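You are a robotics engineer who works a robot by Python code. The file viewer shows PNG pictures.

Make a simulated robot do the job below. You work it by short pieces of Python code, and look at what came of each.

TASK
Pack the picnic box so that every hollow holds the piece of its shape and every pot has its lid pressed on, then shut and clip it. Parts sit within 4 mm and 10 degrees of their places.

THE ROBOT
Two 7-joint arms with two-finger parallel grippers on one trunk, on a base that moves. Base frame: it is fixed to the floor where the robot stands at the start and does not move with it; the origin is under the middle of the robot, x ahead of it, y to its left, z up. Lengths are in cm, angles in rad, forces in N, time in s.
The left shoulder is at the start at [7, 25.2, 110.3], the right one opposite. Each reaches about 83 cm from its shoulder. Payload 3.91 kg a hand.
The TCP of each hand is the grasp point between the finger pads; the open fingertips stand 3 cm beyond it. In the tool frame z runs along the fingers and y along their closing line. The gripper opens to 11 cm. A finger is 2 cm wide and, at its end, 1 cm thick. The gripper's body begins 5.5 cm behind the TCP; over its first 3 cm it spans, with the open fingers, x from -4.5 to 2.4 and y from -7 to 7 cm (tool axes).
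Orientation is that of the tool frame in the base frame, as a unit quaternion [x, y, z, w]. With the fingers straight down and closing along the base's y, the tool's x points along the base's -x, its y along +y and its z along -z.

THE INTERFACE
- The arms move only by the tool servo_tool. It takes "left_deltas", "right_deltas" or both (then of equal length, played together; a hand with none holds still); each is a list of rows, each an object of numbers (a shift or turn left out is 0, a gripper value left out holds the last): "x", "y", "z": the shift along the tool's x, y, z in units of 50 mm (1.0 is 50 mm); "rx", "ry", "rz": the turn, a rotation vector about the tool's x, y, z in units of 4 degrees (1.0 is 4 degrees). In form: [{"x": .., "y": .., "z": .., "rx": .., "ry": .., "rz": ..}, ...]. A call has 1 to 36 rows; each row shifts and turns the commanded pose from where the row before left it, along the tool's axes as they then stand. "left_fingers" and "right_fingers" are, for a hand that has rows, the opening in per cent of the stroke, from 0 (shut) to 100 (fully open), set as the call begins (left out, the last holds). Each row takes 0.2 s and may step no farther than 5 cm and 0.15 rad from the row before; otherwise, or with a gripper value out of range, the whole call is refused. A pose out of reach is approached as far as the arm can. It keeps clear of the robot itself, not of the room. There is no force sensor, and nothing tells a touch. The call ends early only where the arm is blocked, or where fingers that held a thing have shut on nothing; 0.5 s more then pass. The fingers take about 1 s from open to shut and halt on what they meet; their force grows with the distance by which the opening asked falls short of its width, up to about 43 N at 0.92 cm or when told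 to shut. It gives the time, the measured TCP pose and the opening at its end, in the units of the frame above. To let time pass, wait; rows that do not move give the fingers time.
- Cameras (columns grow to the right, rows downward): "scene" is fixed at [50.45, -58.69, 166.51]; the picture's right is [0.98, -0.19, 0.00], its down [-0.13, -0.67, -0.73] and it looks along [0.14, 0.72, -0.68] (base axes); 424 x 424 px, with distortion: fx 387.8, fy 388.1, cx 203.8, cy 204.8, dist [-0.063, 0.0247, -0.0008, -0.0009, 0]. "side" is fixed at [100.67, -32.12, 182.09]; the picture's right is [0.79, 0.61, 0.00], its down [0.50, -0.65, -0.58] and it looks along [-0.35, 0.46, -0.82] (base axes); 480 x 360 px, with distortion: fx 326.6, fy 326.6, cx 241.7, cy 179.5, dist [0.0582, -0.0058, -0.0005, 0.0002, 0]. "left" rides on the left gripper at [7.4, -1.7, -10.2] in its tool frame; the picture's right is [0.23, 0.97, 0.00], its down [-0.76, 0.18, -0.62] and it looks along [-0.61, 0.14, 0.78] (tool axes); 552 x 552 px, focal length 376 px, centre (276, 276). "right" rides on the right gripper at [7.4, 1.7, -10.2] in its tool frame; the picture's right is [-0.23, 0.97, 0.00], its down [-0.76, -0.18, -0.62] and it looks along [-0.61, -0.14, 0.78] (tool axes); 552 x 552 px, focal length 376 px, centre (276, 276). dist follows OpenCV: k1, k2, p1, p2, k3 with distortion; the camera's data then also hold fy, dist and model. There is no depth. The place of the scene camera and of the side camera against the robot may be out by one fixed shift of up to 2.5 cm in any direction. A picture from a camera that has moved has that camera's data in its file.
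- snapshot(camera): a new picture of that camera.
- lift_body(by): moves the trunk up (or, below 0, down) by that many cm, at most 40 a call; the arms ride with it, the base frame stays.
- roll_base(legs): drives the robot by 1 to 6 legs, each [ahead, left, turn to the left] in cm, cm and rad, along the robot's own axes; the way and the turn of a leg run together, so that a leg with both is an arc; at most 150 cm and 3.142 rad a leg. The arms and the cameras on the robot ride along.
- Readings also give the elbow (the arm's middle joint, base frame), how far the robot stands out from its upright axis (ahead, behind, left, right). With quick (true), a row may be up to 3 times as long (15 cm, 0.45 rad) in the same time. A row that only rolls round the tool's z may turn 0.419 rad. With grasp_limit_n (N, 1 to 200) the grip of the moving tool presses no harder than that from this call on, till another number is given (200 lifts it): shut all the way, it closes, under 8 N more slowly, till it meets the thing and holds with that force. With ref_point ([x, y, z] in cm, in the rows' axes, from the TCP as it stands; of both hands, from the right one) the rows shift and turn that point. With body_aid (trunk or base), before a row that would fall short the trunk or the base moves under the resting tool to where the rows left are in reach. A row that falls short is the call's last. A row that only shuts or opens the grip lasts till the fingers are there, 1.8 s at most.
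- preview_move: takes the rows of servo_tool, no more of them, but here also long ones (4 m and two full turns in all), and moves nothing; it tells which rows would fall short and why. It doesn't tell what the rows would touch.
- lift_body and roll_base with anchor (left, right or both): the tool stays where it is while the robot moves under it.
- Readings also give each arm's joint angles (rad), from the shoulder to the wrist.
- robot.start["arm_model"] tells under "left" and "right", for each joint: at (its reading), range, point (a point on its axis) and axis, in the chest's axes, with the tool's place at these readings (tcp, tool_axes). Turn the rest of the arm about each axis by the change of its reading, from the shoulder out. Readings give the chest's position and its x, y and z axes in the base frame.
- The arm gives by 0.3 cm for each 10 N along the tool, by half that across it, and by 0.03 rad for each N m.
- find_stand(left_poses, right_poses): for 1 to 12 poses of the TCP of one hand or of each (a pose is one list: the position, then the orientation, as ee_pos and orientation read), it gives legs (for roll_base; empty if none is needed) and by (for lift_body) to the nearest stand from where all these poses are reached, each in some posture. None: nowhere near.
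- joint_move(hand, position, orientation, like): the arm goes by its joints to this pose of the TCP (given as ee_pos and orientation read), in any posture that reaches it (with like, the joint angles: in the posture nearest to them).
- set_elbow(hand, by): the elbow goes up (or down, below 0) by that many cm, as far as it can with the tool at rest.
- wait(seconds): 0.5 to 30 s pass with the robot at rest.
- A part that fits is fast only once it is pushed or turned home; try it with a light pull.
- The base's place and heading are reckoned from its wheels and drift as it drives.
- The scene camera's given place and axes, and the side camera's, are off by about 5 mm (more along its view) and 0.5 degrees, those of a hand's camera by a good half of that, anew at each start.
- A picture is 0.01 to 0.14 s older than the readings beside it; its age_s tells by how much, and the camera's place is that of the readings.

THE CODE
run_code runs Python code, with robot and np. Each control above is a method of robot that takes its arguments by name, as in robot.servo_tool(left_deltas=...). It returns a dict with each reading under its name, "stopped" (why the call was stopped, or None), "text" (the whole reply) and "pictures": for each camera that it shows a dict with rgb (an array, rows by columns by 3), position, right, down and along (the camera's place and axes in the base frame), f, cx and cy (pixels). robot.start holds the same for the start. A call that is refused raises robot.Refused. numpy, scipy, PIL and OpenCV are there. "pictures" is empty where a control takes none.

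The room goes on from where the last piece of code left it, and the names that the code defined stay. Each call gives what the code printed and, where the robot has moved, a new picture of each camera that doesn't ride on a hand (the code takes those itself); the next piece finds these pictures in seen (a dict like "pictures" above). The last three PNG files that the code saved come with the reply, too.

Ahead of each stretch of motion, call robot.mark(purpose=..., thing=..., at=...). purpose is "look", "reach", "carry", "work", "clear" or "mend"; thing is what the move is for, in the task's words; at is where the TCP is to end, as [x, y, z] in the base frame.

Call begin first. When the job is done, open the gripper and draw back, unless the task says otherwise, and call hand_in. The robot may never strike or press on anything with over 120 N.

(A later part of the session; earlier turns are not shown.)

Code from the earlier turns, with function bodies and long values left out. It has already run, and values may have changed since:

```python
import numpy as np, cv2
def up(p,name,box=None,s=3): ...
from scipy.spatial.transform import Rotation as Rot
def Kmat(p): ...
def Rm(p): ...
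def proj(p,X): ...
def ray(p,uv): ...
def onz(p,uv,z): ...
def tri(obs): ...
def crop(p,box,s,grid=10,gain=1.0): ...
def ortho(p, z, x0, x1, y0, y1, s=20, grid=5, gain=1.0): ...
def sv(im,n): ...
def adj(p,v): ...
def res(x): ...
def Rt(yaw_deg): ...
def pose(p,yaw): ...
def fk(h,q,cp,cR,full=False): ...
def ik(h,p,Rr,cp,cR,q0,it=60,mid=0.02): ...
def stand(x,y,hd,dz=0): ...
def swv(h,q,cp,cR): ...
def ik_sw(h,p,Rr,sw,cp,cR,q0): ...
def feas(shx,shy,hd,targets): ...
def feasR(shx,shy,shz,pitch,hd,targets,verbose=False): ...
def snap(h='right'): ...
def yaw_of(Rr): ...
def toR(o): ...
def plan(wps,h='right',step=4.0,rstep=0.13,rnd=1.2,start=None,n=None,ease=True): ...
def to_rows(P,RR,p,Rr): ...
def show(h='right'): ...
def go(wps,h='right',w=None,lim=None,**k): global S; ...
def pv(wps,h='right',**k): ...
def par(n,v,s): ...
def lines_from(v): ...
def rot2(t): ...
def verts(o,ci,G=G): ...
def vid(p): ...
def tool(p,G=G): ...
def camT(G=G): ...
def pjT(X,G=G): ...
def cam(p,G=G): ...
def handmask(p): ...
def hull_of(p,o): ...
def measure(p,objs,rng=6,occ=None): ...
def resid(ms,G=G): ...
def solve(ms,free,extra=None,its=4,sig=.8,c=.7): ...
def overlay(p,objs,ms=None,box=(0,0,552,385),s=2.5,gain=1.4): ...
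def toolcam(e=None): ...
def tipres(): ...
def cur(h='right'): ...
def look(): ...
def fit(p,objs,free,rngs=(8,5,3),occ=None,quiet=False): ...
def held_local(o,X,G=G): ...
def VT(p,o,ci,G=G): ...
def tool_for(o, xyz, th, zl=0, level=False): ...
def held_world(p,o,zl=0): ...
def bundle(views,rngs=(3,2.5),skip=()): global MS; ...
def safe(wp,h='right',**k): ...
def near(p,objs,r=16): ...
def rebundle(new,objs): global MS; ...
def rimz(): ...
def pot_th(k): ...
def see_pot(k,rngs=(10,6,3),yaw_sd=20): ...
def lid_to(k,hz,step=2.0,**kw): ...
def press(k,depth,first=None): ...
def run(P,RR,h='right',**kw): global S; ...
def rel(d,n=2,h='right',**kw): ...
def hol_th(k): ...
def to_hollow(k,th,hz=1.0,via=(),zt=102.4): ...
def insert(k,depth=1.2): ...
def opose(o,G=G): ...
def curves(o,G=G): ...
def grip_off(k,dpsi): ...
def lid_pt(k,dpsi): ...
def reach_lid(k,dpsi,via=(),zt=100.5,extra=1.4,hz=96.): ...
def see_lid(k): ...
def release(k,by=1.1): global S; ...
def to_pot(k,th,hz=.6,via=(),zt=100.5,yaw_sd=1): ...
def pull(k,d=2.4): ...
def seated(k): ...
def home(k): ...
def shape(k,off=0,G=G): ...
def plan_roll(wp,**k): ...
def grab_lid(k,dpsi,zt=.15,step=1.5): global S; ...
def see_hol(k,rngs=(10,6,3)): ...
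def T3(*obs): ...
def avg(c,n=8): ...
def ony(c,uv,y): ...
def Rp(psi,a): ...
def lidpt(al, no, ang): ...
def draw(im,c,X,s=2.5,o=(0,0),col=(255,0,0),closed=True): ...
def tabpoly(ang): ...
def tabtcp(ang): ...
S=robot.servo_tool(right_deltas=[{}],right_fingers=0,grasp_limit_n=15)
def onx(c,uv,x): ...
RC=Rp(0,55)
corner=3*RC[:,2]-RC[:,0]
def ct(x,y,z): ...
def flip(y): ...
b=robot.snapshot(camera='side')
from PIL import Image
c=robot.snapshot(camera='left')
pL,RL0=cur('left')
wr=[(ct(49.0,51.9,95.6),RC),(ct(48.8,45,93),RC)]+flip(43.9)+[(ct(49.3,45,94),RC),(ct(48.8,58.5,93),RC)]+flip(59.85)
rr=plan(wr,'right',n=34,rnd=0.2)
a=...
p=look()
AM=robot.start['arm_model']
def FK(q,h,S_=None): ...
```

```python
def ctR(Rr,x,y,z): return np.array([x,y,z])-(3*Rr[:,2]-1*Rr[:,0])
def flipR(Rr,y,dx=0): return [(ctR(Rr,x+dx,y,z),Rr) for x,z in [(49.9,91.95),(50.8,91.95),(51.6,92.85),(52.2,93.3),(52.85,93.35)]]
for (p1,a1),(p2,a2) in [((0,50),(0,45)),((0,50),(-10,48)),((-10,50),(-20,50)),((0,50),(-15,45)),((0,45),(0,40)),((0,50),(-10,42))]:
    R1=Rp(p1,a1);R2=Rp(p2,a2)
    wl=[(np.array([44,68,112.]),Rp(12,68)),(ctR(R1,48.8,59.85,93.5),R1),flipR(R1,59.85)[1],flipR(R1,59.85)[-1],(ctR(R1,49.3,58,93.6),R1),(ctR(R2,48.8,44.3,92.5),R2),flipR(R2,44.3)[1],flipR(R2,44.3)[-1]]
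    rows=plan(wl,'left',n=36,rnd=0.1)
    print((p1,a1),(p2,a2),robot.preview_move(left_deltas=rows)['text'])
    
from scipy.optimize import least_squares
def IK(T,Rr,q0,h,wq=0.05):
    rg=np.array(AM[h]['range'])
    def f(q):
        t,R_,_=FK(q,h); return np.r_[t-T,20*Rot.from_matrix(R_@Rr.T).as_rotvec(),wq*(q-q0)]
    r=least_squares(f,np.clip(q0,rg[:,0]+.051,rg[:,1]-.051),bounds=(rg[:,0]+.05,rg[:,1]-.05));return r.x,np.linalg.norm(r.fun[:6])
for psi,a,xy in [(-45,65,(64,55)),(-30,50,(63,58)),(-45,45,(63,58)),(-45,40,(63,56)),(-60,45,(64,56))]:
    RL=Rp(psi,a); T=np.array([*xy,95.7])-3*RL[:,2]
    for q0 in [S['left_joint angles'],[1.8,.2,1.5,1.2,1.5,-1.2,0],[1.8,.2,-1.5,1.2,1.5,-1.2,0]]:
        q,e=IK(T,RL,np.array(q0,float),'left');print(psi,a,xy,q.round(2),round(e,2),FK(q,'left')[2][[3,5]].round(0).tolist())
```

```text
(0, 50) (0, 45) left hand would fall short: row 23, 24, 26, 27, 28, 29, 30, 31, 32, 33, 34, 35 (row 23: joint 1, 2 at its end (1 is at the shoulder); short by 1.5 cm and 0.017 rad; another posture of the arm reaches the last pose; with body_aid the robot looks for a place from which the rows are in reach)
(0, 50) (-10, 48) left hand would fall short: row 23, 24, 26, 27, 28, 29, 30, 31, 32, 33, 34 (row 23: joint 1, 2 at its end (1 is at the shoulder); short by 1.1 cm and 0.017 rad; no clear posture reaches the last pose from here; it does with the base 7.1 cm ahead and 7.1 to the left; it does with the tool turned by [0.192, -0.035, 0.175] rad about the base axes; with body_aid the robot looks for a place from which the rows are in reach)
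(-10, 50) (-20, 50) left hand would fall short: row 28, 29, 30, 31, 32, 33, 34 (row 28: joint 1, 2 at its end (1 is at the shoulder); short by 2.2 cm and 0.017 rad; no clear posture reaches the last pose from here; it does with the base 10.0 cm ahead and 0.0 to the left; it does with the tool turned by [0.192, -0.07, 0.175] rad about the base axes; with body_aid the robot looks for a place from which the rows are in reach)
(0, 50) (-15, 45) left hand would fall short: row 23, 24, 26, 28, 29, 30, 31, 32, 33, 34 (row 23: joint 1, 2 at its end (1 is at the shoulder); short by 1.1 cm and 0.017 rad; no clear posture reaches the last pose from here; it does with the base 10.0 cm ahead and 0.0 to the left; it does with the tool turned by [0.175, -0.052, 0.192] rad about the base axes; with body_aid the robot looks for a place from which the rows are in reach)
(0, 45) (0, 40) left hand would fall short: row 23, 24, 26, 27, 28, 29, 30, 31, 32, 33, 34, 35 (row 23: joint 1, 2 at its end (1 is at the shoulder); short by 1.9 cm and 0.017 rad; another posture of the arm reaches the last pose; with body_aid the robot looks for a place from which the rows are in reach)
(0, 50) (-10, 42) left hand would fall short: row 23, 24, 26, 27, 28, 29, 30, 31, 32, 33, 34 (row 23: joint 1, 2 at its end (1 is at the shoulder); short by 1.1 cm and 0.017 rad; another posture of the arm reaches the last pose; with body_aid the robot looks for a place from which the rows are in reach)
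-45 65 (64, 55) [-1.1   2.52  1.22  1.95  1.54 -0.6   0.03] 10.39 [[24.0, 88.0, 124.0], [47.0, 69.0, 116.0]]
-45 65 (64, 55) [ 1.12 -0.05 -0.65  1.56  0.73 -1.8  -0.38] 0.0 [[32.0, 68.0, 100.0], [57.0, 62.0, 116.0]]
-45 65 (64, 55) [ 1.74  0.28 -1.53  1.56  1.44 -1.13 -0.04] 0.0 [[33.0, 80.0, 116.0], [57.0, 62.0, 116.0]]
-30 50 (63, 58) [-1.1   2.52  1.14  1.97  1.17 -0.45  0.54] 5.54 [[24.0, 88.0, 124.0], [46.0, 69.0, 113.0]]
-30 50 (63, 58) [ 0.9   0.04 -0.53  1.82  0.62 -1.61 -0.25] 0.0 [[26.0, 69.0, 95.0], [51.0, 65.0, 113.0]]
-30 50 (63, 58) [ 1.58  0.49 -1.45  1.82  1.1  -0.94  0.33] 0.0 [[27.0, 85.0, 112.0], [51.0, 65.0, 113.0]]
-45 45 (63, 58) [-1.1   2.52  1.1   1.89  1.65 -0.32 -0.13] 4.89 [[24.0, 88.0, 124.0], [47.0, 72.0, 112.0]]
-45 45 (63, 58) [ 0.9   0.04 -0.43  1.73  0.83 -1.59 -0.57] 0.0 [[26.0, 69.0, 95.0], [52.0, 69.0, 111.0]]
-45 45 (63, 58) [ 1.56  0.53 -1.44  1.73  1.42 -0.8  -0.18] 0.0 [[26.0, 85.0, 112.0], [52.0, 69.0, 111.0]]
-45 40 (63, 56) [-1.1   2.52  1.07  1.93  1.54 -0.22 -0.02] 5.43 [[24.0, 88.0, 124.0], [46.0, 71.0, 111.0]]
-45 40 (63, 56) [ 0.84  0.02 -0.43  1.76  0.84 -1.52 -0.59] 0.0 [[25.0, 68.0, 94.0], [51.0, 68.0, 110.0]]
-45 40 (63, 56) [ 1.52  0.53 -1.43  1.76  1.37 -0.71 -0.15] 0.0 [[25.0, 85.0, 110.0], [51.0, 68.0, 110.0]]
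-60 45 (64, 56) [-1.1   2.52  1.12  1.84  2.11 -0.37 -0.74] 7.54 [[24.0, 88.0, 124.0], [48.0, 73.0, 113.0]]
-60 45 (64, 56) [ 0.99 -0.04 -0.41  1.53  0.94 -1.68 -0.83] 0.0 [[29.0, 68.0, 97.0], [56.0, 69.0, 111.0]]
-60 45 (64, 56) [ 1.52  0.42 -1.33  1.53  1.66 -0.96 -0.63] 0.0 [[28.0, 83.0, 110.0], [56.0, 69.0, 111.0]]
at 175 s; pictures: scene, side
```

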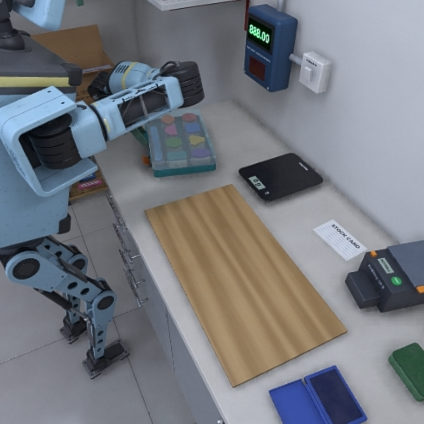

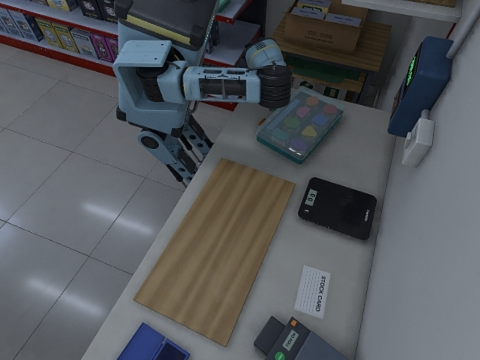

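```python
q0=np.array(S['left_joint angles'])
for psi,a,xy,dz,seed in [(-45,65,(65,54),6,[1.8,.2,-1.5,1.2,1.5,-1.2,0]),(-60,65,(65,54),6,[1.8,.2,-1.5,1.2,1.5,-1.2,0]),(-45,65,(65,54),6,[1.4,.2,-1.1,1.2,1.2,-1.4,0])]:
    RL=Rp(psi,a); T=np.array([*xy,95.7+dz])-3*RL[:,2]
    q1,e=IK(T,RL,np.array(seed,float),'left');print(psi,a,q1.round(2),e)
    for u in np.linspace(0,1,9):
        t,R_,pts=FK(q0+(q1-q0)*u,'left');print('  %.2f'%u,'tcp',t.round(0),'elb',pts[3].round(0),'wr',pts[5].round(0),'z',R_[:,2].round(2))
# what lies on the robot's left
c=robot.snapshot(camera='left')['pictures']['left']
sv(crop(c,(0,0,552,552),2,grid=50,gain=1.6),'a.png')
print({k:c[k] for k in ['position','right','down','along']})
sv(crop(robot.start['pictures']['scene'],(0,0,424,424),2,grid=50,gain=1.2),'b.png')
sv(crop(robot.start['pictures']['side'],(0,0,480,360),2,grid=50,gain=1.6),'c.png')
```

```text
-45 65 [ 1.83  0.24 -1.47  1.53  1.52 -1.21 -0.03] 5.24787578872266e-05
  0.00 tcp [ 35.  80. 134.] elb [  4.  80. 146.] wr [ 35.  80. 153.] z [ 0.  0. -1.]
  0.12 tcp [ 29.  90. 132.] elb [ -3.  83. 140.] wr [ 25.  92. 150.] z [ 0.21 -0.07 -0.97]
  0.25 tcp [ 25.  97. 125.] elb [ -7.  86. 132.] wr [ 18. 100. 142.] z [ 0.38 -0.16 -0.91]
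  0.38 tcp [ 28.  99. 116.] elb [ -7.  89. 123.] wr [ 18. 104. 132.] z [ 0.48 -0.27 -0.83]
  0.50 tcp [ 35.  97. 109.] elb [ -1.  90. 116.] wr [ 25. 104. 123.] z [ 0.51 -0.4  -0.76]
  0.62 tcp [ 45.  89. 104.] elb [  7.  91. 111.] wr [ 36.  99. 118.] z [ 0.46 -0.5  -0.73]
  0.75 tcp [ 54.  79. 103.] elb [ 17.  89. 111.] wr [ 47.  89. 118.] z [ 0.38 -0.54 -0.75]
  0.88 tcp [ 61.  66. 104.] elb [ 27.  85. 114.] wr [ 55.  75. 120.] z [ 0.3  -0.47 -0.83]
  1.00 tcp [ 64.  55. 104.] elb [ 34.  80. 119.] wr [ 58.  61. 122.] z [ 0.3  -0.3  -0.91]
-60 65 [ 1.8   0.22 -1.43  1.42  1.63 -1.27 -0.39] 7.17919534455115e-05
  0.00 tcp [ 35.  80. 134.] elb [  4.  80. 146.] wr [ 35.  80. 153.] z [ 0.  0. -1.]
  0.12 tcp [ 29.  90. 132.] elb [ -3.  84. 140.] wr [ 25.  92. 151.] z [ 0.22 -0.09 -0.97]
  0.25 tcp [ 25.  97. 126.] elb [ -7.  86. 132.] wr [ 18. 101. 143.] z [ 0.39 -0.19 -0.9 ]
  0.38 tcp [ 27.  99. 117.] elb [ -6.  89. 123.] wr [ 18. 105. 132.] z [ 0.49 -0.31 -0.81]
  0.50 tcp [ 35.  97. 109.] elb [ -1.  90. 115.] wr [ 25. 105. 123.] z [ 0.52 -0.45 -0.73]
  0.62 tcp [ 45.  90. 104.] elb [  7.  90. 111.] wr [ 36. 101. 117.] z [ 0.46 -0.56 -0.69]
  0.75 tcp [ 54.  79. 103.] elb [ 18.  89. 110.] wr [ 48.  91. 117.] z [ 0.35 -0.61 -0.71]
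  0.88 tcp [ 61.  67. 104.] elb [ 27.  85. 113.] wr [ 56.  77. 119.] z [ 0.25 -0.55 -0.8 ]
  1.00 tcp [ 64.  55. 104.] elb [ 35.  79. 119.] wr [ 60.  62. 122.] z [ 0.21 -0.37 -0.91]
-45 65 [ 1.55  0.16 -1.1   1.53  1.23 -1.51 -0.09] 3.8328430542401105e-05
  0.00 tcp [ 35.  80. 134.] elb [  4.  80. 146.] wr [ 35.  80. 153.] z [ 0.  0. -1.]
  0.12 tcp [ 29.  91. 132.] elb [ -3.  84. 140.] wr [ 25.  92. 150.] z [ 0.18 -0.05 -0.98]
  0.25 tcp [ 25.  97. 125.] elb [ -7.  87. 132.] wr [ 19. 100. 143.] z [ 0.31 -0.13 -0.94]
  0.38 tcp [ 26. 100. 115.] elb [ -6.  89. 122.] wr [ 19. 104. 132.] z [ 0.39 -0.24 -0.89]
  0.50 tcp [ 32.  98. 107.] elb [ -1.  90. 114.] wr [ 24. 104. 123.] z [ 0.41 -0.35 -0.84]
  0.62 tcp [ 42.  91. 101.] elb [  7.  90. 108.] wr [ 34. 100. 117.] z [ 0.38 -0.44 -0.81]
  0.75 tcp [ 52.  81. 100.] elb [ 16.  87. 106.] wr [ 46.  90. 115.] z [ 0.32 -0.48 -0.82]
  0.88 tcp [ 60.  69. 101.] elb [ 26.  83. 107.] wr [ 55.  77. 118.] z [ 0.27 -0.43 -0.86]
  1.00 tcp [ 64.  55. 104.] elb [ 34.  77. 111.] wr [ 58.  61. 122.] z [ 0.3  -0.3  -0.91]
{'position': array([ 29.26,  75.17, 144.12]), 'right': array([-6.833e-01,  7.301e-01, -2.000e-04]), 'down': array([0.5697, 0.5332, 0.6255]), 'along': array([ 0.4567,  0.4273, -0.7803])}
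at 175 s; pictures: a.png, b.png, c.png
```

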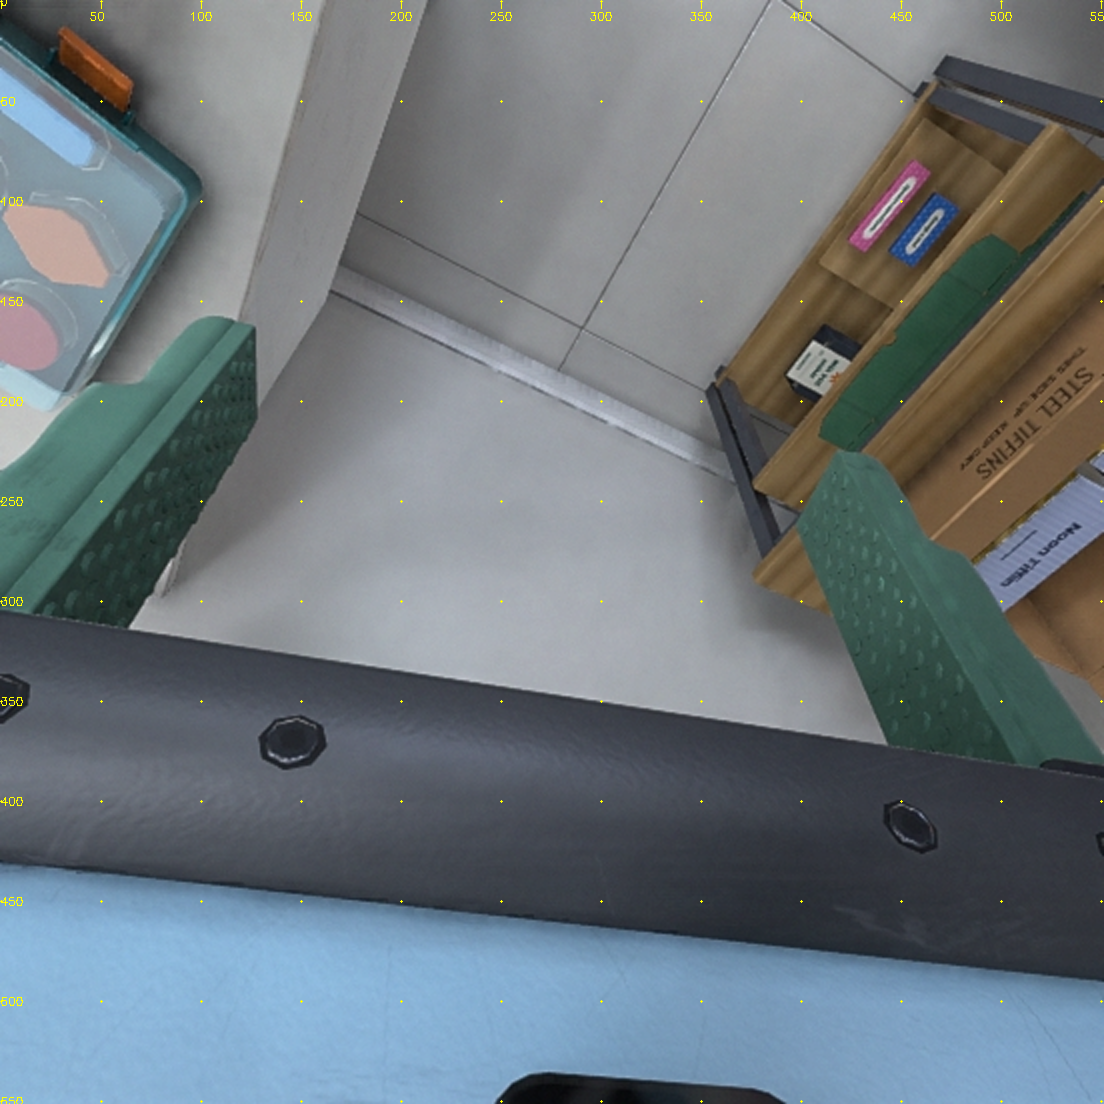

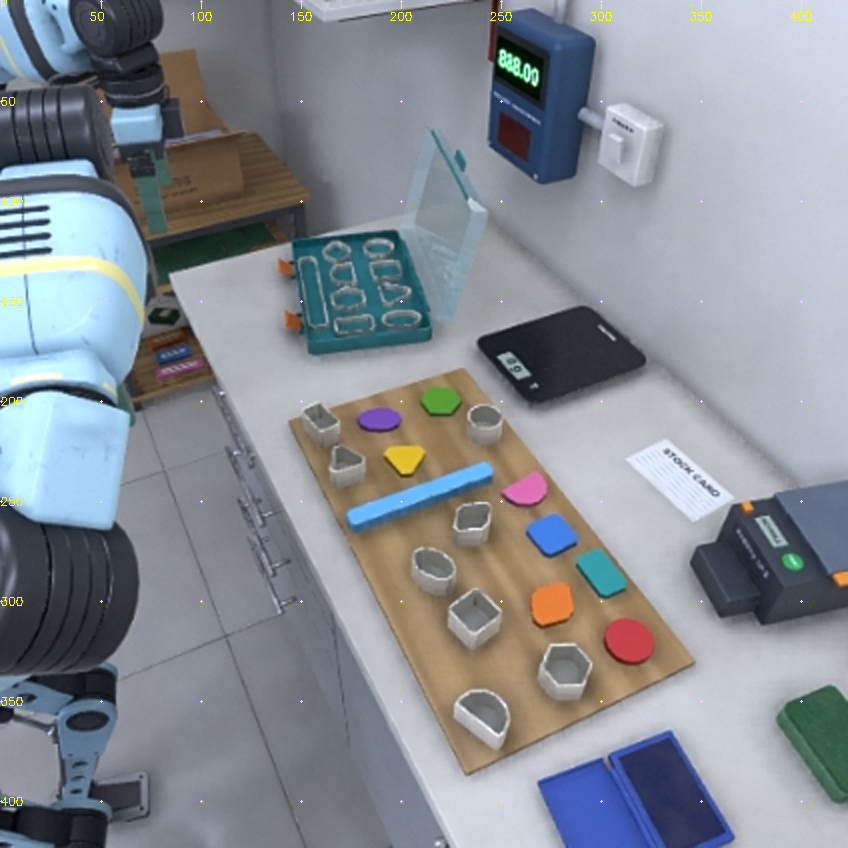

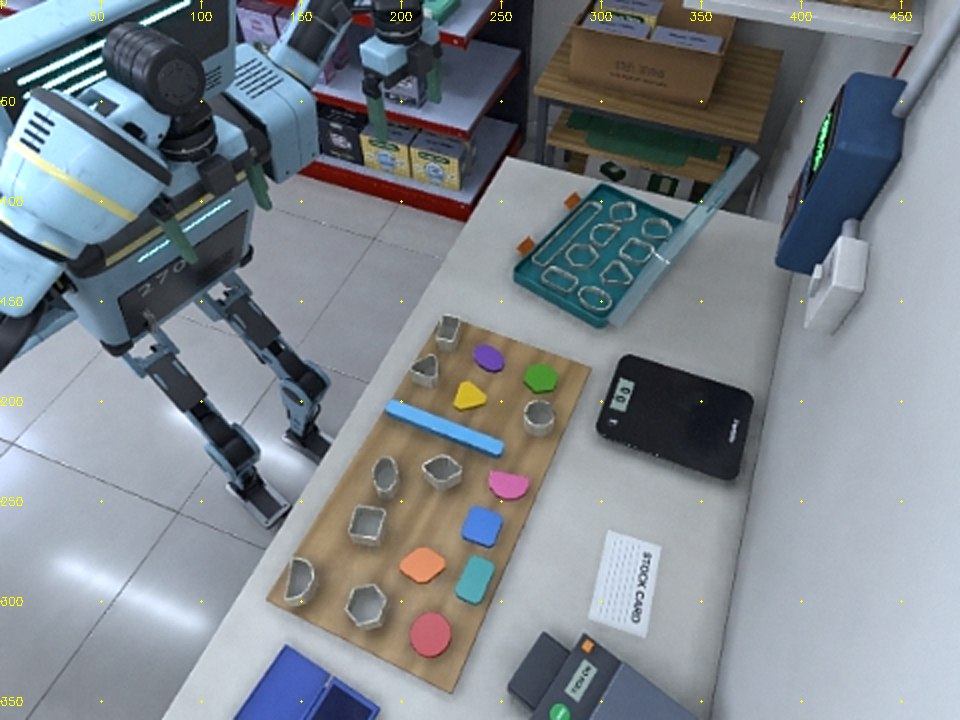

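```python
def segd(p,a,b):
    u=np.clip((p-a)@(b-a)/((b-a)@(b-a)),0,1);return np.linalg.norm(p-a-u*(b-a))
sc=np.array([62.4,66.5]);e1=np.array([30.3,8.9]);e1/=np.linalg.norm(e1);e2=np.array([-e1[1],e1[0]])
def shelf_d(p):
    a=(p[:2]-sc)@e1;b=(p[:2]-sc)@e2;return np.linalg.norm([min(a,0),min(b,0),min(p[2]-130.5,0)])
_,_,ptsR=FK(S['right_joint angles'],'right')
for T,psi,a in [((63,57,104),-50,62),((61,62,104),-50,62),((58,66,105),-50,62),((55,70,105),-45,65),((50,74,106),-40,65),((46,76,108),-30,70)]:
  for seed in ([1.8,.2,-1.5,1.5,1.5,-1.2,0],[2.2,.2,-2.0,1.5,1.9,-1.0,0],[1.3,.2,-1.0,1.5,1.2,-1.4,0]):
    T=np.array(T,float);RL=Rp(psi,a);q1,e=IK(T,RL,np.array(seed,float),'left')
    F=[FK(q0+(q1-q0)*u,'left') for u in np.linspace(0,1,41)]
    print(T,q1.round(2),'dev %.1f'%max(segd(f[0],pL,T) for f in F),'minz %.1f'%min(f[0][2] for f in F),'shelf %.1f'%min(shelf_d(f[2][5]) for f in F),'elb',F[-1][2][3].round(0),'len %.0f'%sum(np.linalg.norm(F[i+1][0]-F[i][0]) for i in range(40)))
```

```text
[ 63.  57. 104.] [ 1.79  0.33 -1.45  1.57  1.56 -1.18 -0.17] dev 28.6 minz 103.3 shelf 11.3 elb [ 32.  82. 118.] len 93
[ 63.  57. 104.] [ 2.11  0.3  -1.89  1.57  1.91 -0.85 -0.23] dev 25.8 minz 104.0 shelf 11.2 elb [ 32.  81. 127.] len 89
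[ 63.  57. 104.] [ 1.47  0.22 -1.01  1.57  1.24 -1.53 -0.23] dev 31.3 minz 99.7 shelf 11.3 elb [ 32.  78. 109.] len 97
[ 61.  62. 104.] [ 1.78  0.46 -1.43  1.63  1.59 -1.2  -0.25] dev 27.5 minz 103.7 shelf 11.5 elb [ 29.  85. 118.] len 87
[ 61.  62. 104.] [ 2.12  0.43 -1.89  1.63  1.92 -0.87 -0.32] dev 25.2 minz 104.0 shelf 11.5 elb [ 29.  84. 127.] len 83
[ 61.  62. 104.] [ 1.45  0.34 -0.96  1.63  1.29 -1.55 -0.3 ] dev 29.8 minz 100.8 shelf 11.5 elb [ 30.  81. 109.] len 90
[ 58.  66. 105.] [ 1.78  0.6  -1.4   1.72  1.64 -1.22 -0.3 ] dev 26.0 minz 105.0 shelf 11.8 elb [ 25.  87. 118.] len 79
[ 58.  66. 105.] [ 2.14  0.57 -1.9   1.72  1.94 -0.9  -0.38] dev 24.1 minz 105.0 shelf 11.8 elb [ 25.  87. 128.] len 76
[ 58.  66. 105.] [ 1.42  0.46 -0.9   1.72  1.35 -1.58 -0.33] dev 27.9 minz 102.7 shelf 11.8 elb [ 26.  84. 109.] len 83
[ 55.  70. 105.] [ 1.8   0.71 -1.42  1.8   1.63 -1.25 -0.25] dev 25.1 minz 105.0 shelf 13.0 elb [ 22.  89. 119.] len 74
[ 55.  70. 105.] [ 2.21  0.68 -1.96  1.8   1.91 -0.92 -0.32] dev 23.6 minz 105.0 shelf 13.0 elb [ 22.  88. 129.] len 71
[ 55.  70. 105.] [ 1.41  0.57 -0.88  1.8   1.36 -1.62 -0.27] dev 26.6 minz 103.4 shelf 13.0 elb [ 23.  86. 109.] len 76
[ 50.  74. 106.] [ 1.81  0.91 -1.41  1.94  1.65 -1.26 -0.21] dev 23.3 minz 106.0 shelf 16.0 elb [ 16.  91. 120.] len 66
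[ 50.  74. 106.] [ 2.28  0.87 -2.01  1.94  1.88 -0.94 -0.28] dev 22.6 minz 106.0 shelf 16.0 elb [ 16.  90. 129.] len 65
[ 50.  74. 106.] [ 1.35  0.75 -0.79  1.94  1.42 -1.63 -0.22] dev 23.9 minz 105.2 shelf 16.0 elb [ 18.  89. 110.] len 66
[ 46.  76. 108.] [ 1.88  1.   -1.41  2.04  1.64 -1.36 -0.  ] dev 22.1 minz 108.0 shelf 18.1 elb [ 13.  92. 121.] len 60
[ 46.  76. 108.] [ 2.41  0.95 -2.06  2.04  1.83 -1.05 -0.06] dev 21.9 minz 108.0 shelf 18.1 elb [ 12.  90. 131.] len 60
[ 46.  76. 108.] [ 1.38  0.84 -0.77  2.04  1.44 -1.73 -0.01] dev 22.3 minz 107.4 shelf 18.1 elb [ 15.  90. 111.] len 60
at 175 s; pictures: none, as the robot has not moved
```

```python
res=[]
for T in [(40,78,112),(44,76,110),(46,78,112),(42,82,114),(48,82,112),(50,80,116),(38,84,118),(52,78,108)]:
 for psi,a in [(-30,50),(-30,62),(0,55),(-50,55),(10,65)]:
  for seed in ([1.8,1.0,-1.5,2,1.6,-1.2,0],[2.3,1.0,-2.0,2,1.8,-1.0,0],[1.3,1.0,-0.8,2,1.4,-1.4,0]):
    T=np.array(T,float);RL=Rp(psi,a);q1,e=IK(T,RL,np.array(seed,float),'left')
    if e>.05: continue
    F=[FK(q0+(q1-q0)*u,'left') for u in np.linspace(0,1,21)]
    res.append((max(segd(f[0],pL,T) for f in F),T.tolist(),psi,a,q1.round(2).tolist(),round(min(shelf_d(f[2][5]) for f in F),1),F[-1][2][3].round(0).tolist(),round(sum(np.linalg.norm(F[i+1][0]-F[i][0]) for i in range(20)))))
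res.sort()
for r in res[:30]: print('%.1f'%r[0],*r[1:])
```

```text
14.3 [38.0, 84.0, 118.0] -30 50 [1.3, 1.33, -0.52, 2.04, 1.91, -1.4, -0.34] 22.7 [0.0, 91.0, 118.0] 36
15.7 [38.0, 84.0, 118.0] 0 55 [1.43, 1.31, -0.6, 2.21, 1.59, -1.48, 0.34] 22.7 [1.0, 91.0, 119.0] 39
15.7 [40.0, 78.0, 112.0] -30 50 [1.22, 1.29, -0.62, 2.23, 1.74, -1.23, -0.18] 22.7 [1.0, 91.0, 116.0] 43
16.3 [38.0, 84.0, 118.0] -50 55 [1.38, 1.15, -0.52, 1.88, 1.96, -1.71, -0.62] 22.7 [6.0, 92.0, 116.0] 41
16.6 [42.0, 82.0, 114.0] -30 50 [1.27, 1.2, -0.59, 2.05, 1.76, -1.35, -0.28] 22.7 [4.0, 91.0, 115.0] 44
16.6 [38.0, 84.0, 118.0] -30 62 [1.47, 1.19, -0.61, 2.0, 1.81, -1.68, -0.23] 22.7 [5.0, 92.0, 118.0] 41
16.8 [40.0, 78.0, 112.0] -50 55 [1.27, 1.13, -0.6, 2.07, 1.85, -1.51, -0.52] 22.7 [6.0, 91.0, 114.0] 45
17.6 [40.0, 78.0, 112.0] -30 62 [1.37, 1.15, -0.69, 2.19, 1.67, -1.53, -0.07] 22.7 [6.0, 92.0, 115.0] 46
17.6 [38.0, 84.0, 118.0] -30 50 [1.96, 1.43, -1.28, 2.04, 2.02, -1.24, -0.41] 22.7 [-2.0, 91.0, 122.0] 43
17.7 [38.0, 84.0, 118.0] 10 65 [1.56, 1.17, -0.68, 2.16, 1.54, -1.76, 0.56] 22.7 [6.0, 92.0, 118.0] 44
17.9 [40.0, 78.0, 112.0] 0 55 [1.32, 1.2, -0.68, 2.39, 1.37, -1.44, 0.55] 22.7 [4.0, 91.0, 116.0] 47
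18.2 [42.0, 82.0, 114.0] -50 55 [1.35, 1.06, -0.6, 1.89, 1.85, -1.62, -0.6] 19.6 [8.0, 91.0, 114.0] 47
18.3 [38.0, 84.0, 118.0] -50 55 [1.93, 1.31, -1.24, 1.88, 2.13, -1.48, -0.74] 22.7 [2.0, 92.0, 123.0] 45
18.4 [42.0, 82.0, 114.0] 0 55 [1.38, 1.17, -0.67, 2.22, 1.41, -1.46, 0.41] 22.7 [5.0, 92.0, 116.0] 47
18.5 [40.0, 78.0, 112.0] -30 50 [1.87, 1.39, -1.36, 2.23, 1.83, -1.04, -0.22] 22.7 [-0.0, 91.0, 122.0] 48
18.5 [40.0, 78.0, 112.0] -50 55 [1.84, 1.28, -1.31, 2.07, 2.01, -1.26, -0.61] 22.7 [3.0, 92.0, 121.0] 49
18.5 [44.0, 76.0, 110.0] -30 50 [1.24, 1.11, -0.68, 2.19, 1.58, -1.27, -0.1] 22.7 [6.0, 91.0, 113.0] 51
18.6 [38.0, 84.0, 118.0] 0 55 [2.03, 1.41, -1.29, 2.21, 1.66, -1.31, 0.33] 22.7 [-1.0, 91.0, 123.0] 45
18.7 [42.0, 82.0, 114.0] -30 62 [1.43, 1.09, -0.68, 2.01, 1.68, -1.61, -0.19] 21.4 [8.0, 92.0, 116.0] 48
18.7 [38.0, 84.0, 118.0] -30 62 [2.02, 1.32, -1.28, 2.0, 1.93, -1.47, -0.3] 22.7 [2.0, 91.0, 123.0] 46
19.0 [42.0, 82.0, 114.0] -30 50 [1.88, 1.33, -1.32, 2.05, 1.91, -1.12, -0.34] 22.7 [2.0, 91.0, 122.0] 49
19.2 [44.0, 76.0, 110.0] -50 55 [1.3, 1.0, -0.69, 2.03, 1.74, -1.5, -0.47] 20.0 [10.0, 91.0, 112.0] 52
19.3 [46.0, 78.0, 112.0] -30 50 [1.31, 1.04, -0.67, 2.08, 1.6, -1.35, -0.15] 21.3 [9.0, 91.0, 113.0] 52
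19.3 [40.0, 78.0, 112.0] -30 62 [1.93, 1.27, -1.36, 2.19, 1.79, -1.28, -0.11] 22.7 [4.0, 92.0, 122.0] 50
19.3 [40.0, 78.0, 112.0] 10 65 [1.45, 1.07, -0.76, 2.32, 1.38, -1.72, 0.76] 22.7 [9.0, 92.0, 115.0] 50
19.4 [42.0, 82.0, 114.0] -50 55 [1.86, 1.22, -1.27, 1.89, 2.04, -1.36, -0.71] 19.6 [5.0, 92.0, 121.0] 50
19.5 [38.0, 84.0, 118.0] 10 65 [2.09, 1.29, -1.32, 2.16, 1.65, -1.54, 0.55] 22.7 [3.0, 91.0, 124.0] 47
19.9 [44.0, 76.0, 110.0] -50 55 [1.8, 1.15, -1.33, 2.03, 1.92, -1.2, -0.55] 20.0 [8.0, 92.0, 120.0] 54
19.9 [40.0, 78.0, 112.0] -50 55 [2.32, 1.28, -1.86, 2.07, 2.11, -1.13, -0.69] 22.7 [3.0, 91.0, 125.0] 52
20.0 [38.0, 84.0, 118.0] -30 50 [2.46, 1.43, -1.83, 2.04, 2.08, -1.18, -0.44] 22.7 [-2.0, 90.0, 124.0] 48
at 175 s; pictures: none, as the robot has not moved
```

```python
T=np.array([43,76.5,110.5]);RL=Rp(-32,50)
q1,e=IK(T,RL,np.array([1.3,1.1,-0.75,2.2,1.6,-1.3,0]),'left')
F=[FK(q0+(q1-q0)*u,'left') for u in np.linspace(0,1,41)]
print(q1.round(2),max(segd(f[0],pL,T) for f in F))
robot.mark(purpose='reach',thing='picnic box lid',at=T.tolist())
try:
    S=robot.joint_move(hand='left',position=T.tolist(),orientation=Rot.from_matrix(RL).as_quat().tolist(),like=q1.tolist())
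    print(S['text'])
except robot.Refused as ex: print('refused',ex)
pl=snap('left');sv(crop(pl,(0,0,552,552),2,grid=0,gain=1.4),'a.png')
```

```text
[ 1.27  1.16 -0.71  2.19  1.65 -1.25 -0.16] 17.859574287336606
time: 178.8
left_ee_pos: [43.05, 76.45, 110.44]
left_orientation: [0.26, 0.903, -0.092, 0.329]
left_grip_width: 11.02
left_joint angles: [1.244, 1.148, -0.681, 2.187, 1.639, -1.258, -0.164]
left_elbow: [5.03, 91.09, 113.81]
right_ee_pos: [50.79, 51.93, 97.5]
right_orientation: [0.002, 0.971, 0.0, 0.241]
right_grip_width: 4.97
right_joint angles: [1.967, 0.113, -1.859, 2.046, -1.927, 1.67, -0.658]
right_elbow: [62.39, 30.81, 123.27]
trunk travel left (down, up): [-46.6, 4.9]
robot x, y, heading: [17.19, 34.62, 0.521]
stands out: [50.2, 28.0, 62.6, 33.4]
chest position: [18.99, 35.85, 121.57]
chest axes: [[0.8244, 0.4749, -0.3079], [-0.499, 0.8666, 0.0004], [0.267, 0.1534, 0.9514]]
at 179 s; pictures: scene, side, a.png
```

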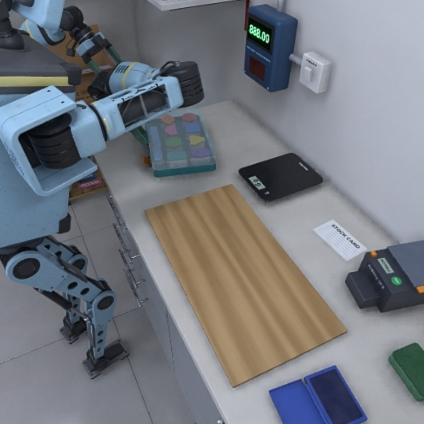

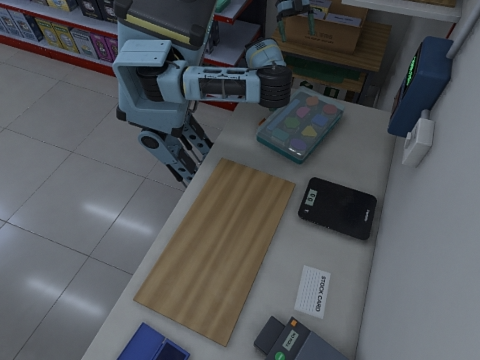

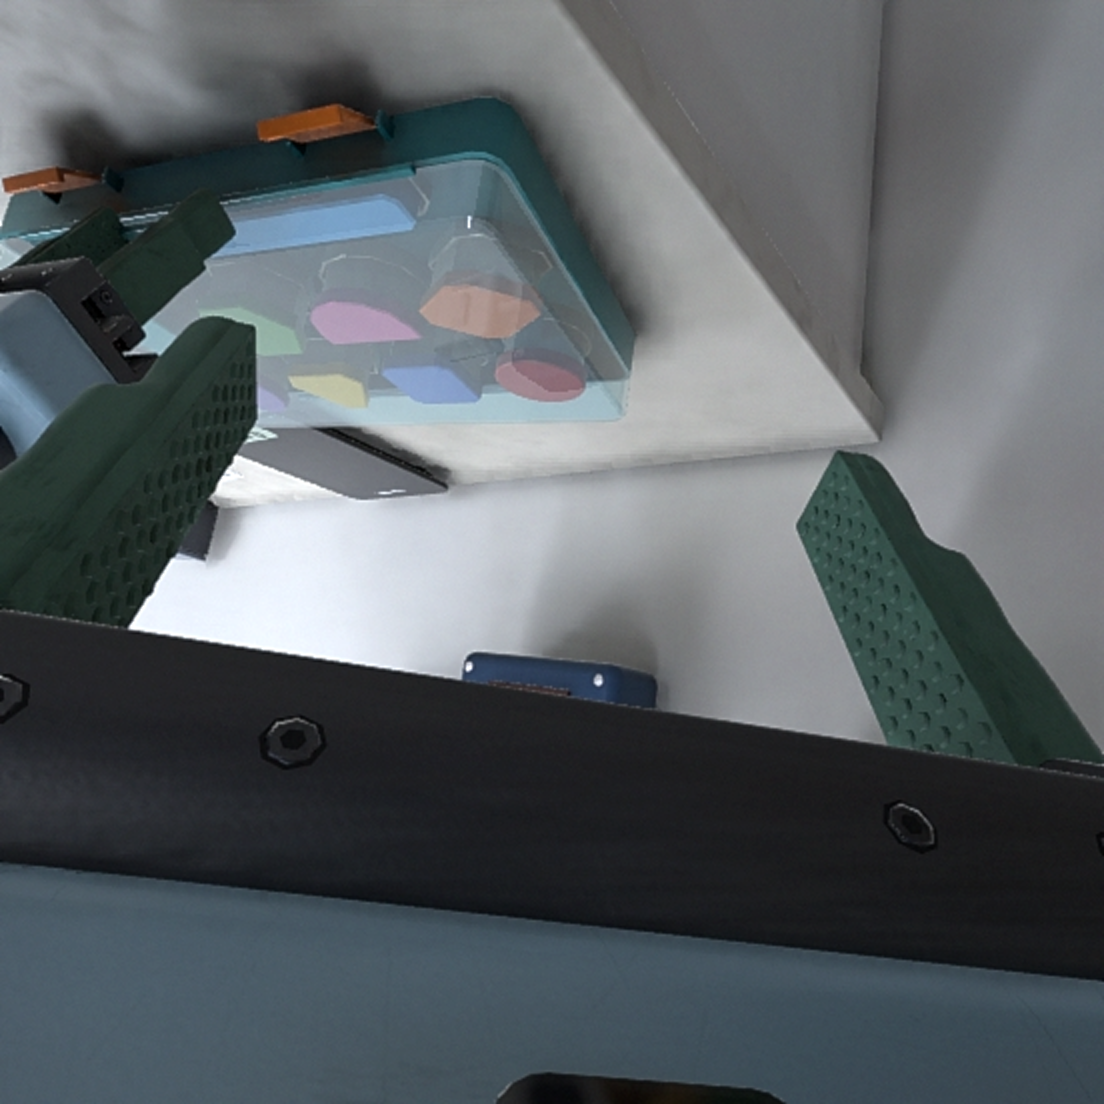

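```python
im=crop(pl,(0,0,400,260),3,grid=0,gain=1.4)
for z,col in [(95.7,(255,0,0)),(92.95,(255,255,0)),(90.25,(0,255,0))]:
    draw(im,pl,[(53.33,36.4,z),(53.33,67.3,z),(73.3,67.3,z),(73.3,36.4,z)],s=3,col=col)
for y in (43.9,59.85): draw(im,pl,[(50.47,y-2,92.35),(50.47,y+2,92.35),(52.55,y+2,91.2),(52.55,y-2,91.2)],s=3,col=(0,0,255))
sv(im,'a.png')
RH=Rp(-80,56)
def lt(x,y,z): return np.array([x,y,z])-(3*RH[:,2]+1*RH[:,0])
wl=[(np.array([57,69,106.]),Rp(-60,53)),(lt(64,54,96.5),RH)]
rl=plan(wl,'left',rnd=4);print(len(rl))
print(robot.preview_move(left_deltas=rl)['text'])
q,e=IK(lt(64,54,95.3),RH,np.array([1.4,.3,-1.1,1.4,1.6,-1.3,-.8]),'left');print(q.round(2),e,FK(q,'left')[2][[3,5]].round(1))
q,e=IK(ct(52.85,59.85,93.35),RC,np.array(S['right_joint angles']),'right');print(q.round(2),e,FK(q,'right')[2][[3,5]].round(1))
```

```text
10
every row is in reach
[ 1.5   0.17 -1.16  1.29  1.57 -1.4  -0.92] 6.0695032923163925e-05 [[ 33.7  76.8 109.5]
 [ 62.   65.3 114.1]]
[ 1.93 -0.13 -1.91  1.72 -1.99  1.67 -0.72] 7.220797085513493e-05 [[ 57.9  37.5 121.4]
 [ 39.4  59.8 110.8]]
at 179 s; pictures: scene, side, a.png
```

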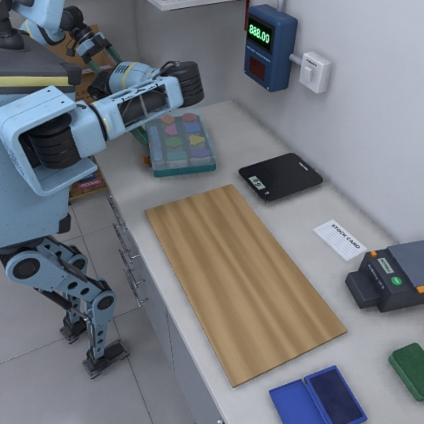

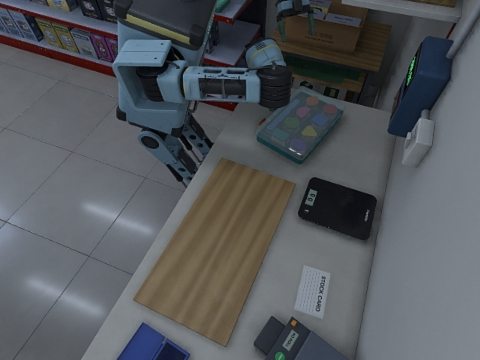

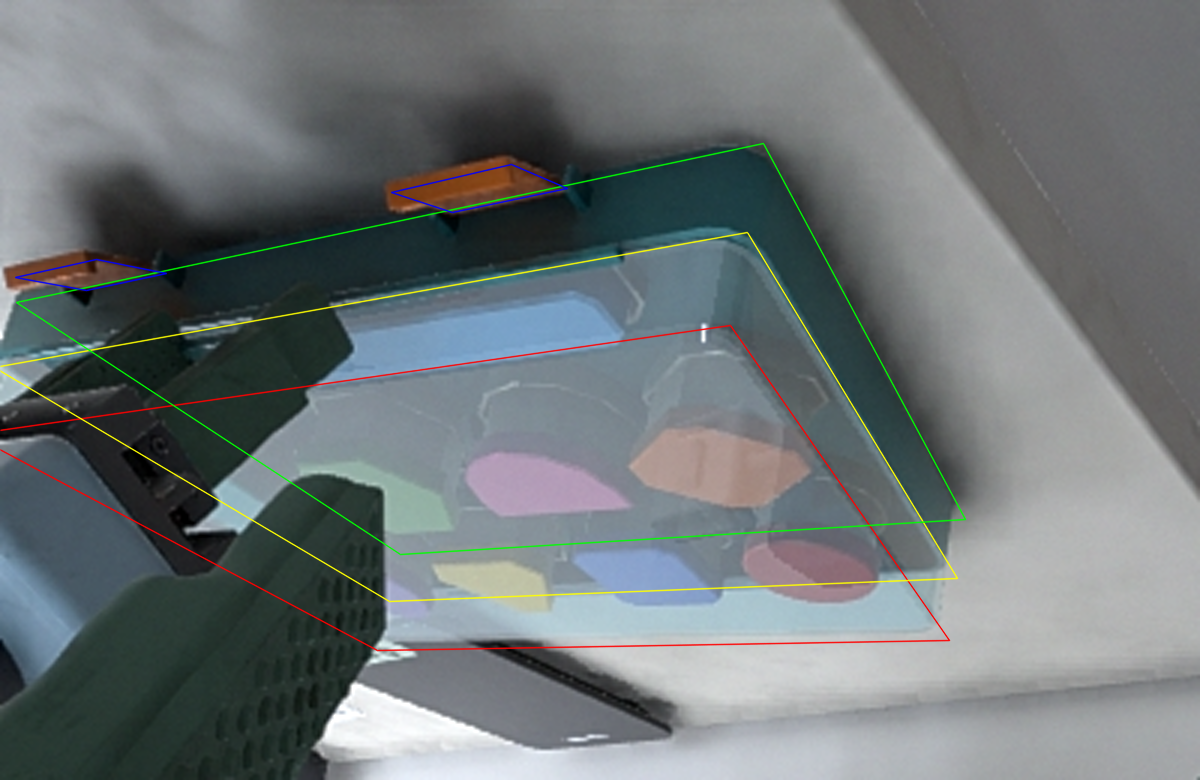

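```python
Z=dict(x=0.,y=0.,z=0.,rx=0.,ry=0.,rz=0.)
rl=plan(wl,'left',rnd=4,n=11)
rr=[Z]*7+plan([(ct(49.7,51.4,95.6),Rp(0,58))],'right',n=4)
t=robot.preview_move(left_deltas=rl,right_deltas=rr)['text'];print(t);assert 'every row is in reach' in t
robot.mark(purpose='reach',thing='picnic box lid',at=wl[-1][0].round(1).tolist())
S=robot.servo_tool(left_deltas=rl,right_deltas=rr,left_fingers=28,right_fingers=60)
print(S['text'])
pl=snap('left');p=look()
sv(crop(pl,(0,0,552,552),2,grid=0,gain=1.3),'a.png');sv(crop(p,(0,0,552,400),2,grid=0,gain=1.5),'b.png')
tl,Rl=cur('left');print('left low corner',tl+3*Rl[:,2]+Rl[:,0]);tr,Rr=cur('right');print('right corner',tr+3*Rr[:,2]-Rr[:,0])
```

```text
every row is in reach
time: 181.4
left_ee_pos: [63.81, 54.91, 99.61]
left_orientation: [0.612, 0.734, -0.189, 0.225]
left_grip_width: 3.11
left_joint angles: [1.478, 0.152, -1.096, 1.295, 1.534, -1.454, -0.902]
left_elbow: [33.69, 76.28, 109.16]
right_ee_pos: [47.04, 51.42, 97.55]
right_orientation: [0.001, 0.962, 0.002, 0.274]
right_grip_width: 6.61
right_joint angles: [2.025, -0.01, -1.909, 2.096, -1.892, 1.691, -0.494]
right_elbow: [60.17, 34.02, 124.9]
left joints allow a turn about the tool's z of: [2.094, -3.84]
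right joints allow a turn about the tool's z of: [3.665, -2.443]
trunk travel left (down, up): [-46.6, 4.9]
robot x, y, heading: [17.19, 34.62, 0.521]
stands out: [59.8, 28.0, 35.4, 31.4]
chest position: [18.93, 35.88, 121.67]
chest axes: [[0.8245, 0.4748, -0.3079], [-0.4991, 0.8666, -0.0001], [0.2667, 0.1537, 0.9514]]
left low corner [63.95763626 54.0645107  96.56642457]
right corner [49.39821983 51.45818464 95.52940692]
at 181 s; pictures: scene, side, a.png, b.png
```

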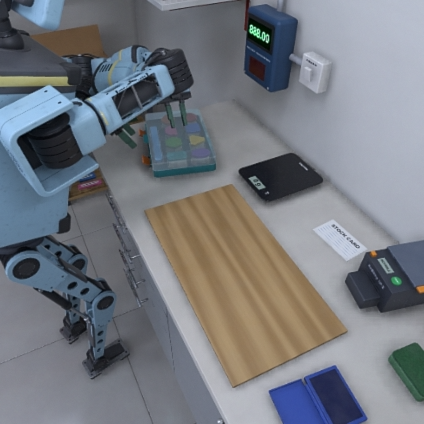

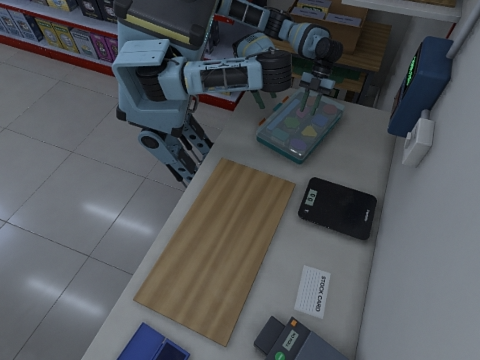

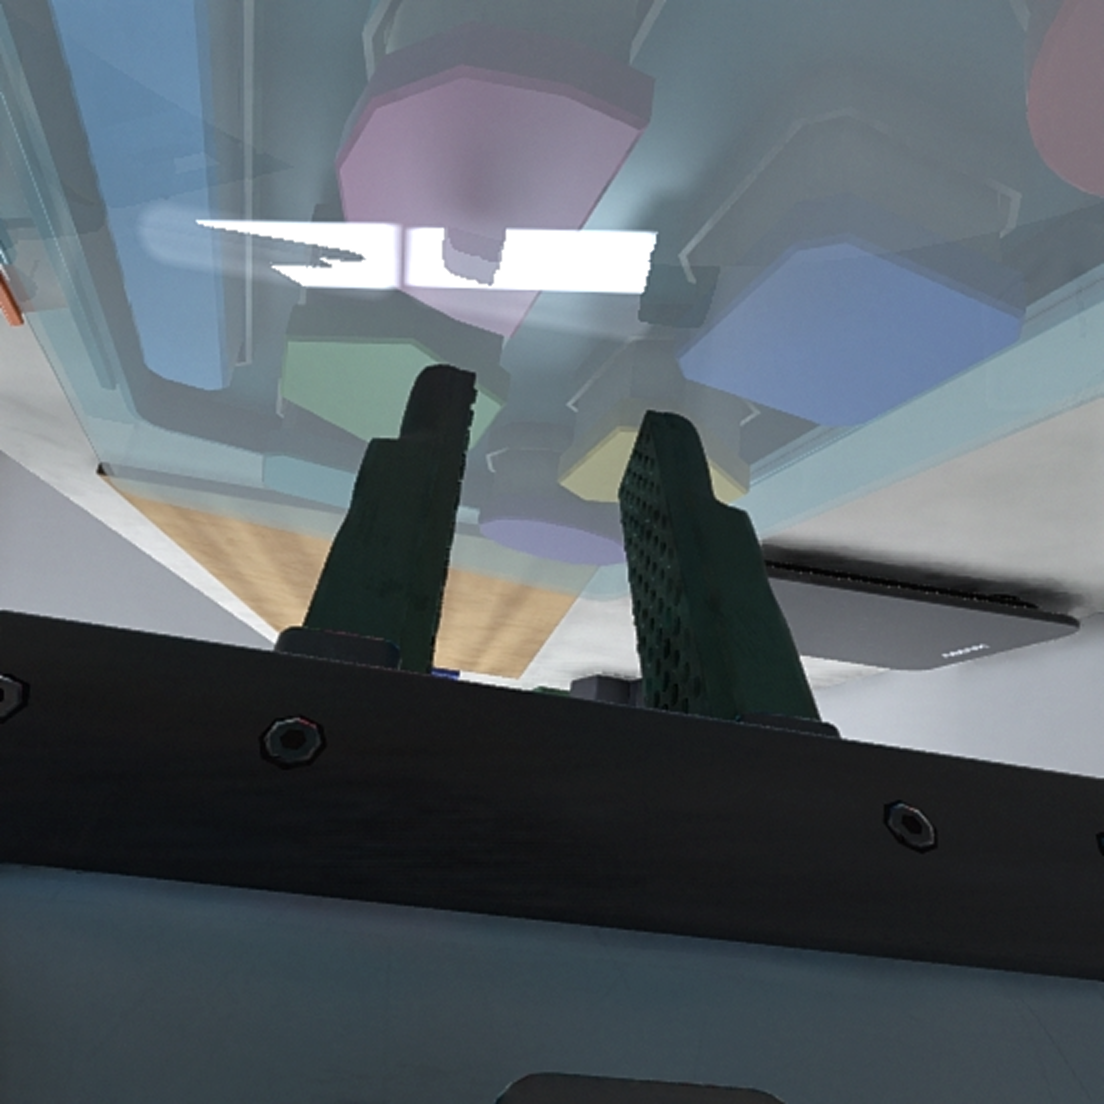

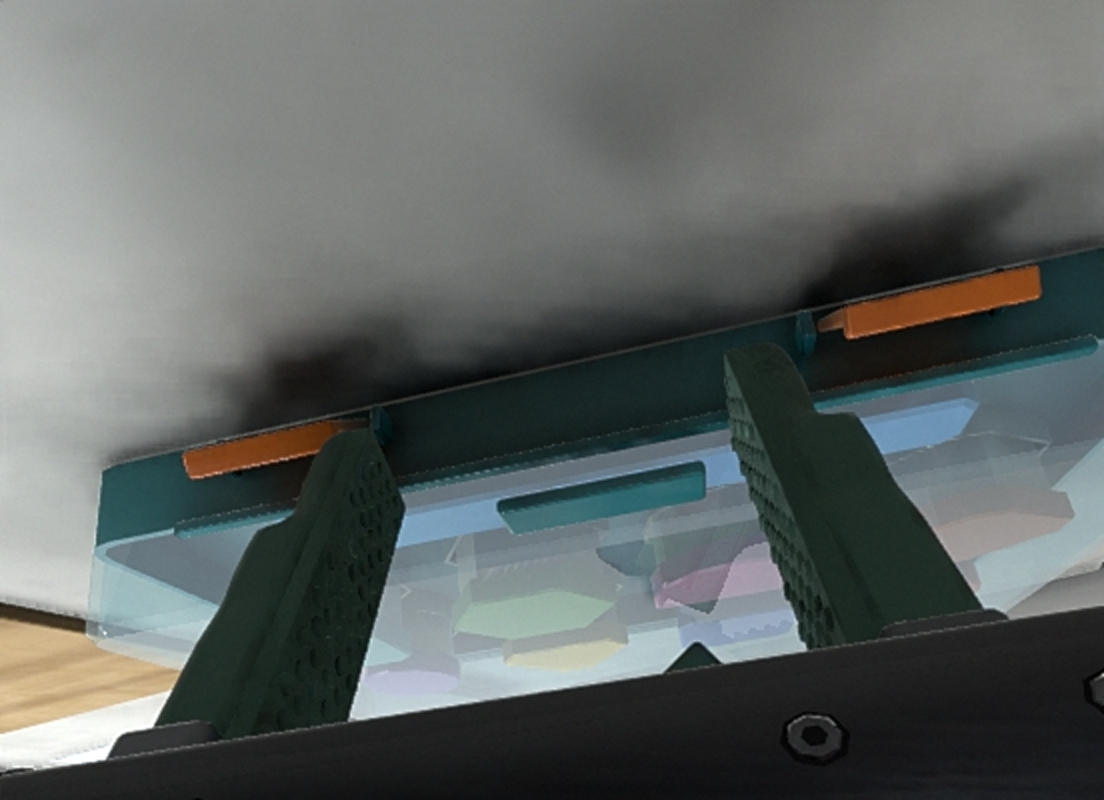

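```python
c=cam(p)
for uv in [(670,412),(675,322),(460,366),(478,281)]:
    uv=(np.array(uv)+.5)/2-.5
    d=pl['along']+pl['right']*(uv[0]-276)/376+pl['down']*(uv[1]-276)/376
    n=np.array([np.cos(np.radians(-80)),np.sin(np.radians(-80)),0]);P0=tl+3*Rl[:,2]+Rl[:,0]
    print(uv,(pl['position']+d*((P0-pl['position'])@n)/(d@n)).round(2))
im=crop(p,(40,170,240,300),5,grid=10,gain=1.8);im2=crop(p,(350,110,550,240),5,grid=10,gain=1.8)
for I,o in ((im,(40,170)),(im2,(350,110))):
    for y in (43.9,59.85): draw(I,c,[(50.47,y-2,92.35),(50.47,y+2,92.35),(52.55,y+2,91.2),(52.55,y-2,91.2)],s=5,o=o,col=(0,0,255))
    for z in (90.25,92.95,95.7): draw(I,c,[(53.33,36.4,z),(53.33,67.3,z)],s=5,o=o,col=(255,0,0))
sv(np.vstack([im,im2]),'a.png')
```

```text
[334.75 205.75] [66.05 54.43 96.52]
[337.25 160.75] [65.98 54.42 94.47]
[229.75 182.75] [61.96 53.71 96.51]
[238.75 140.25] [61.99 53.72 94.59]
at 181 s; pictures: a.png
```

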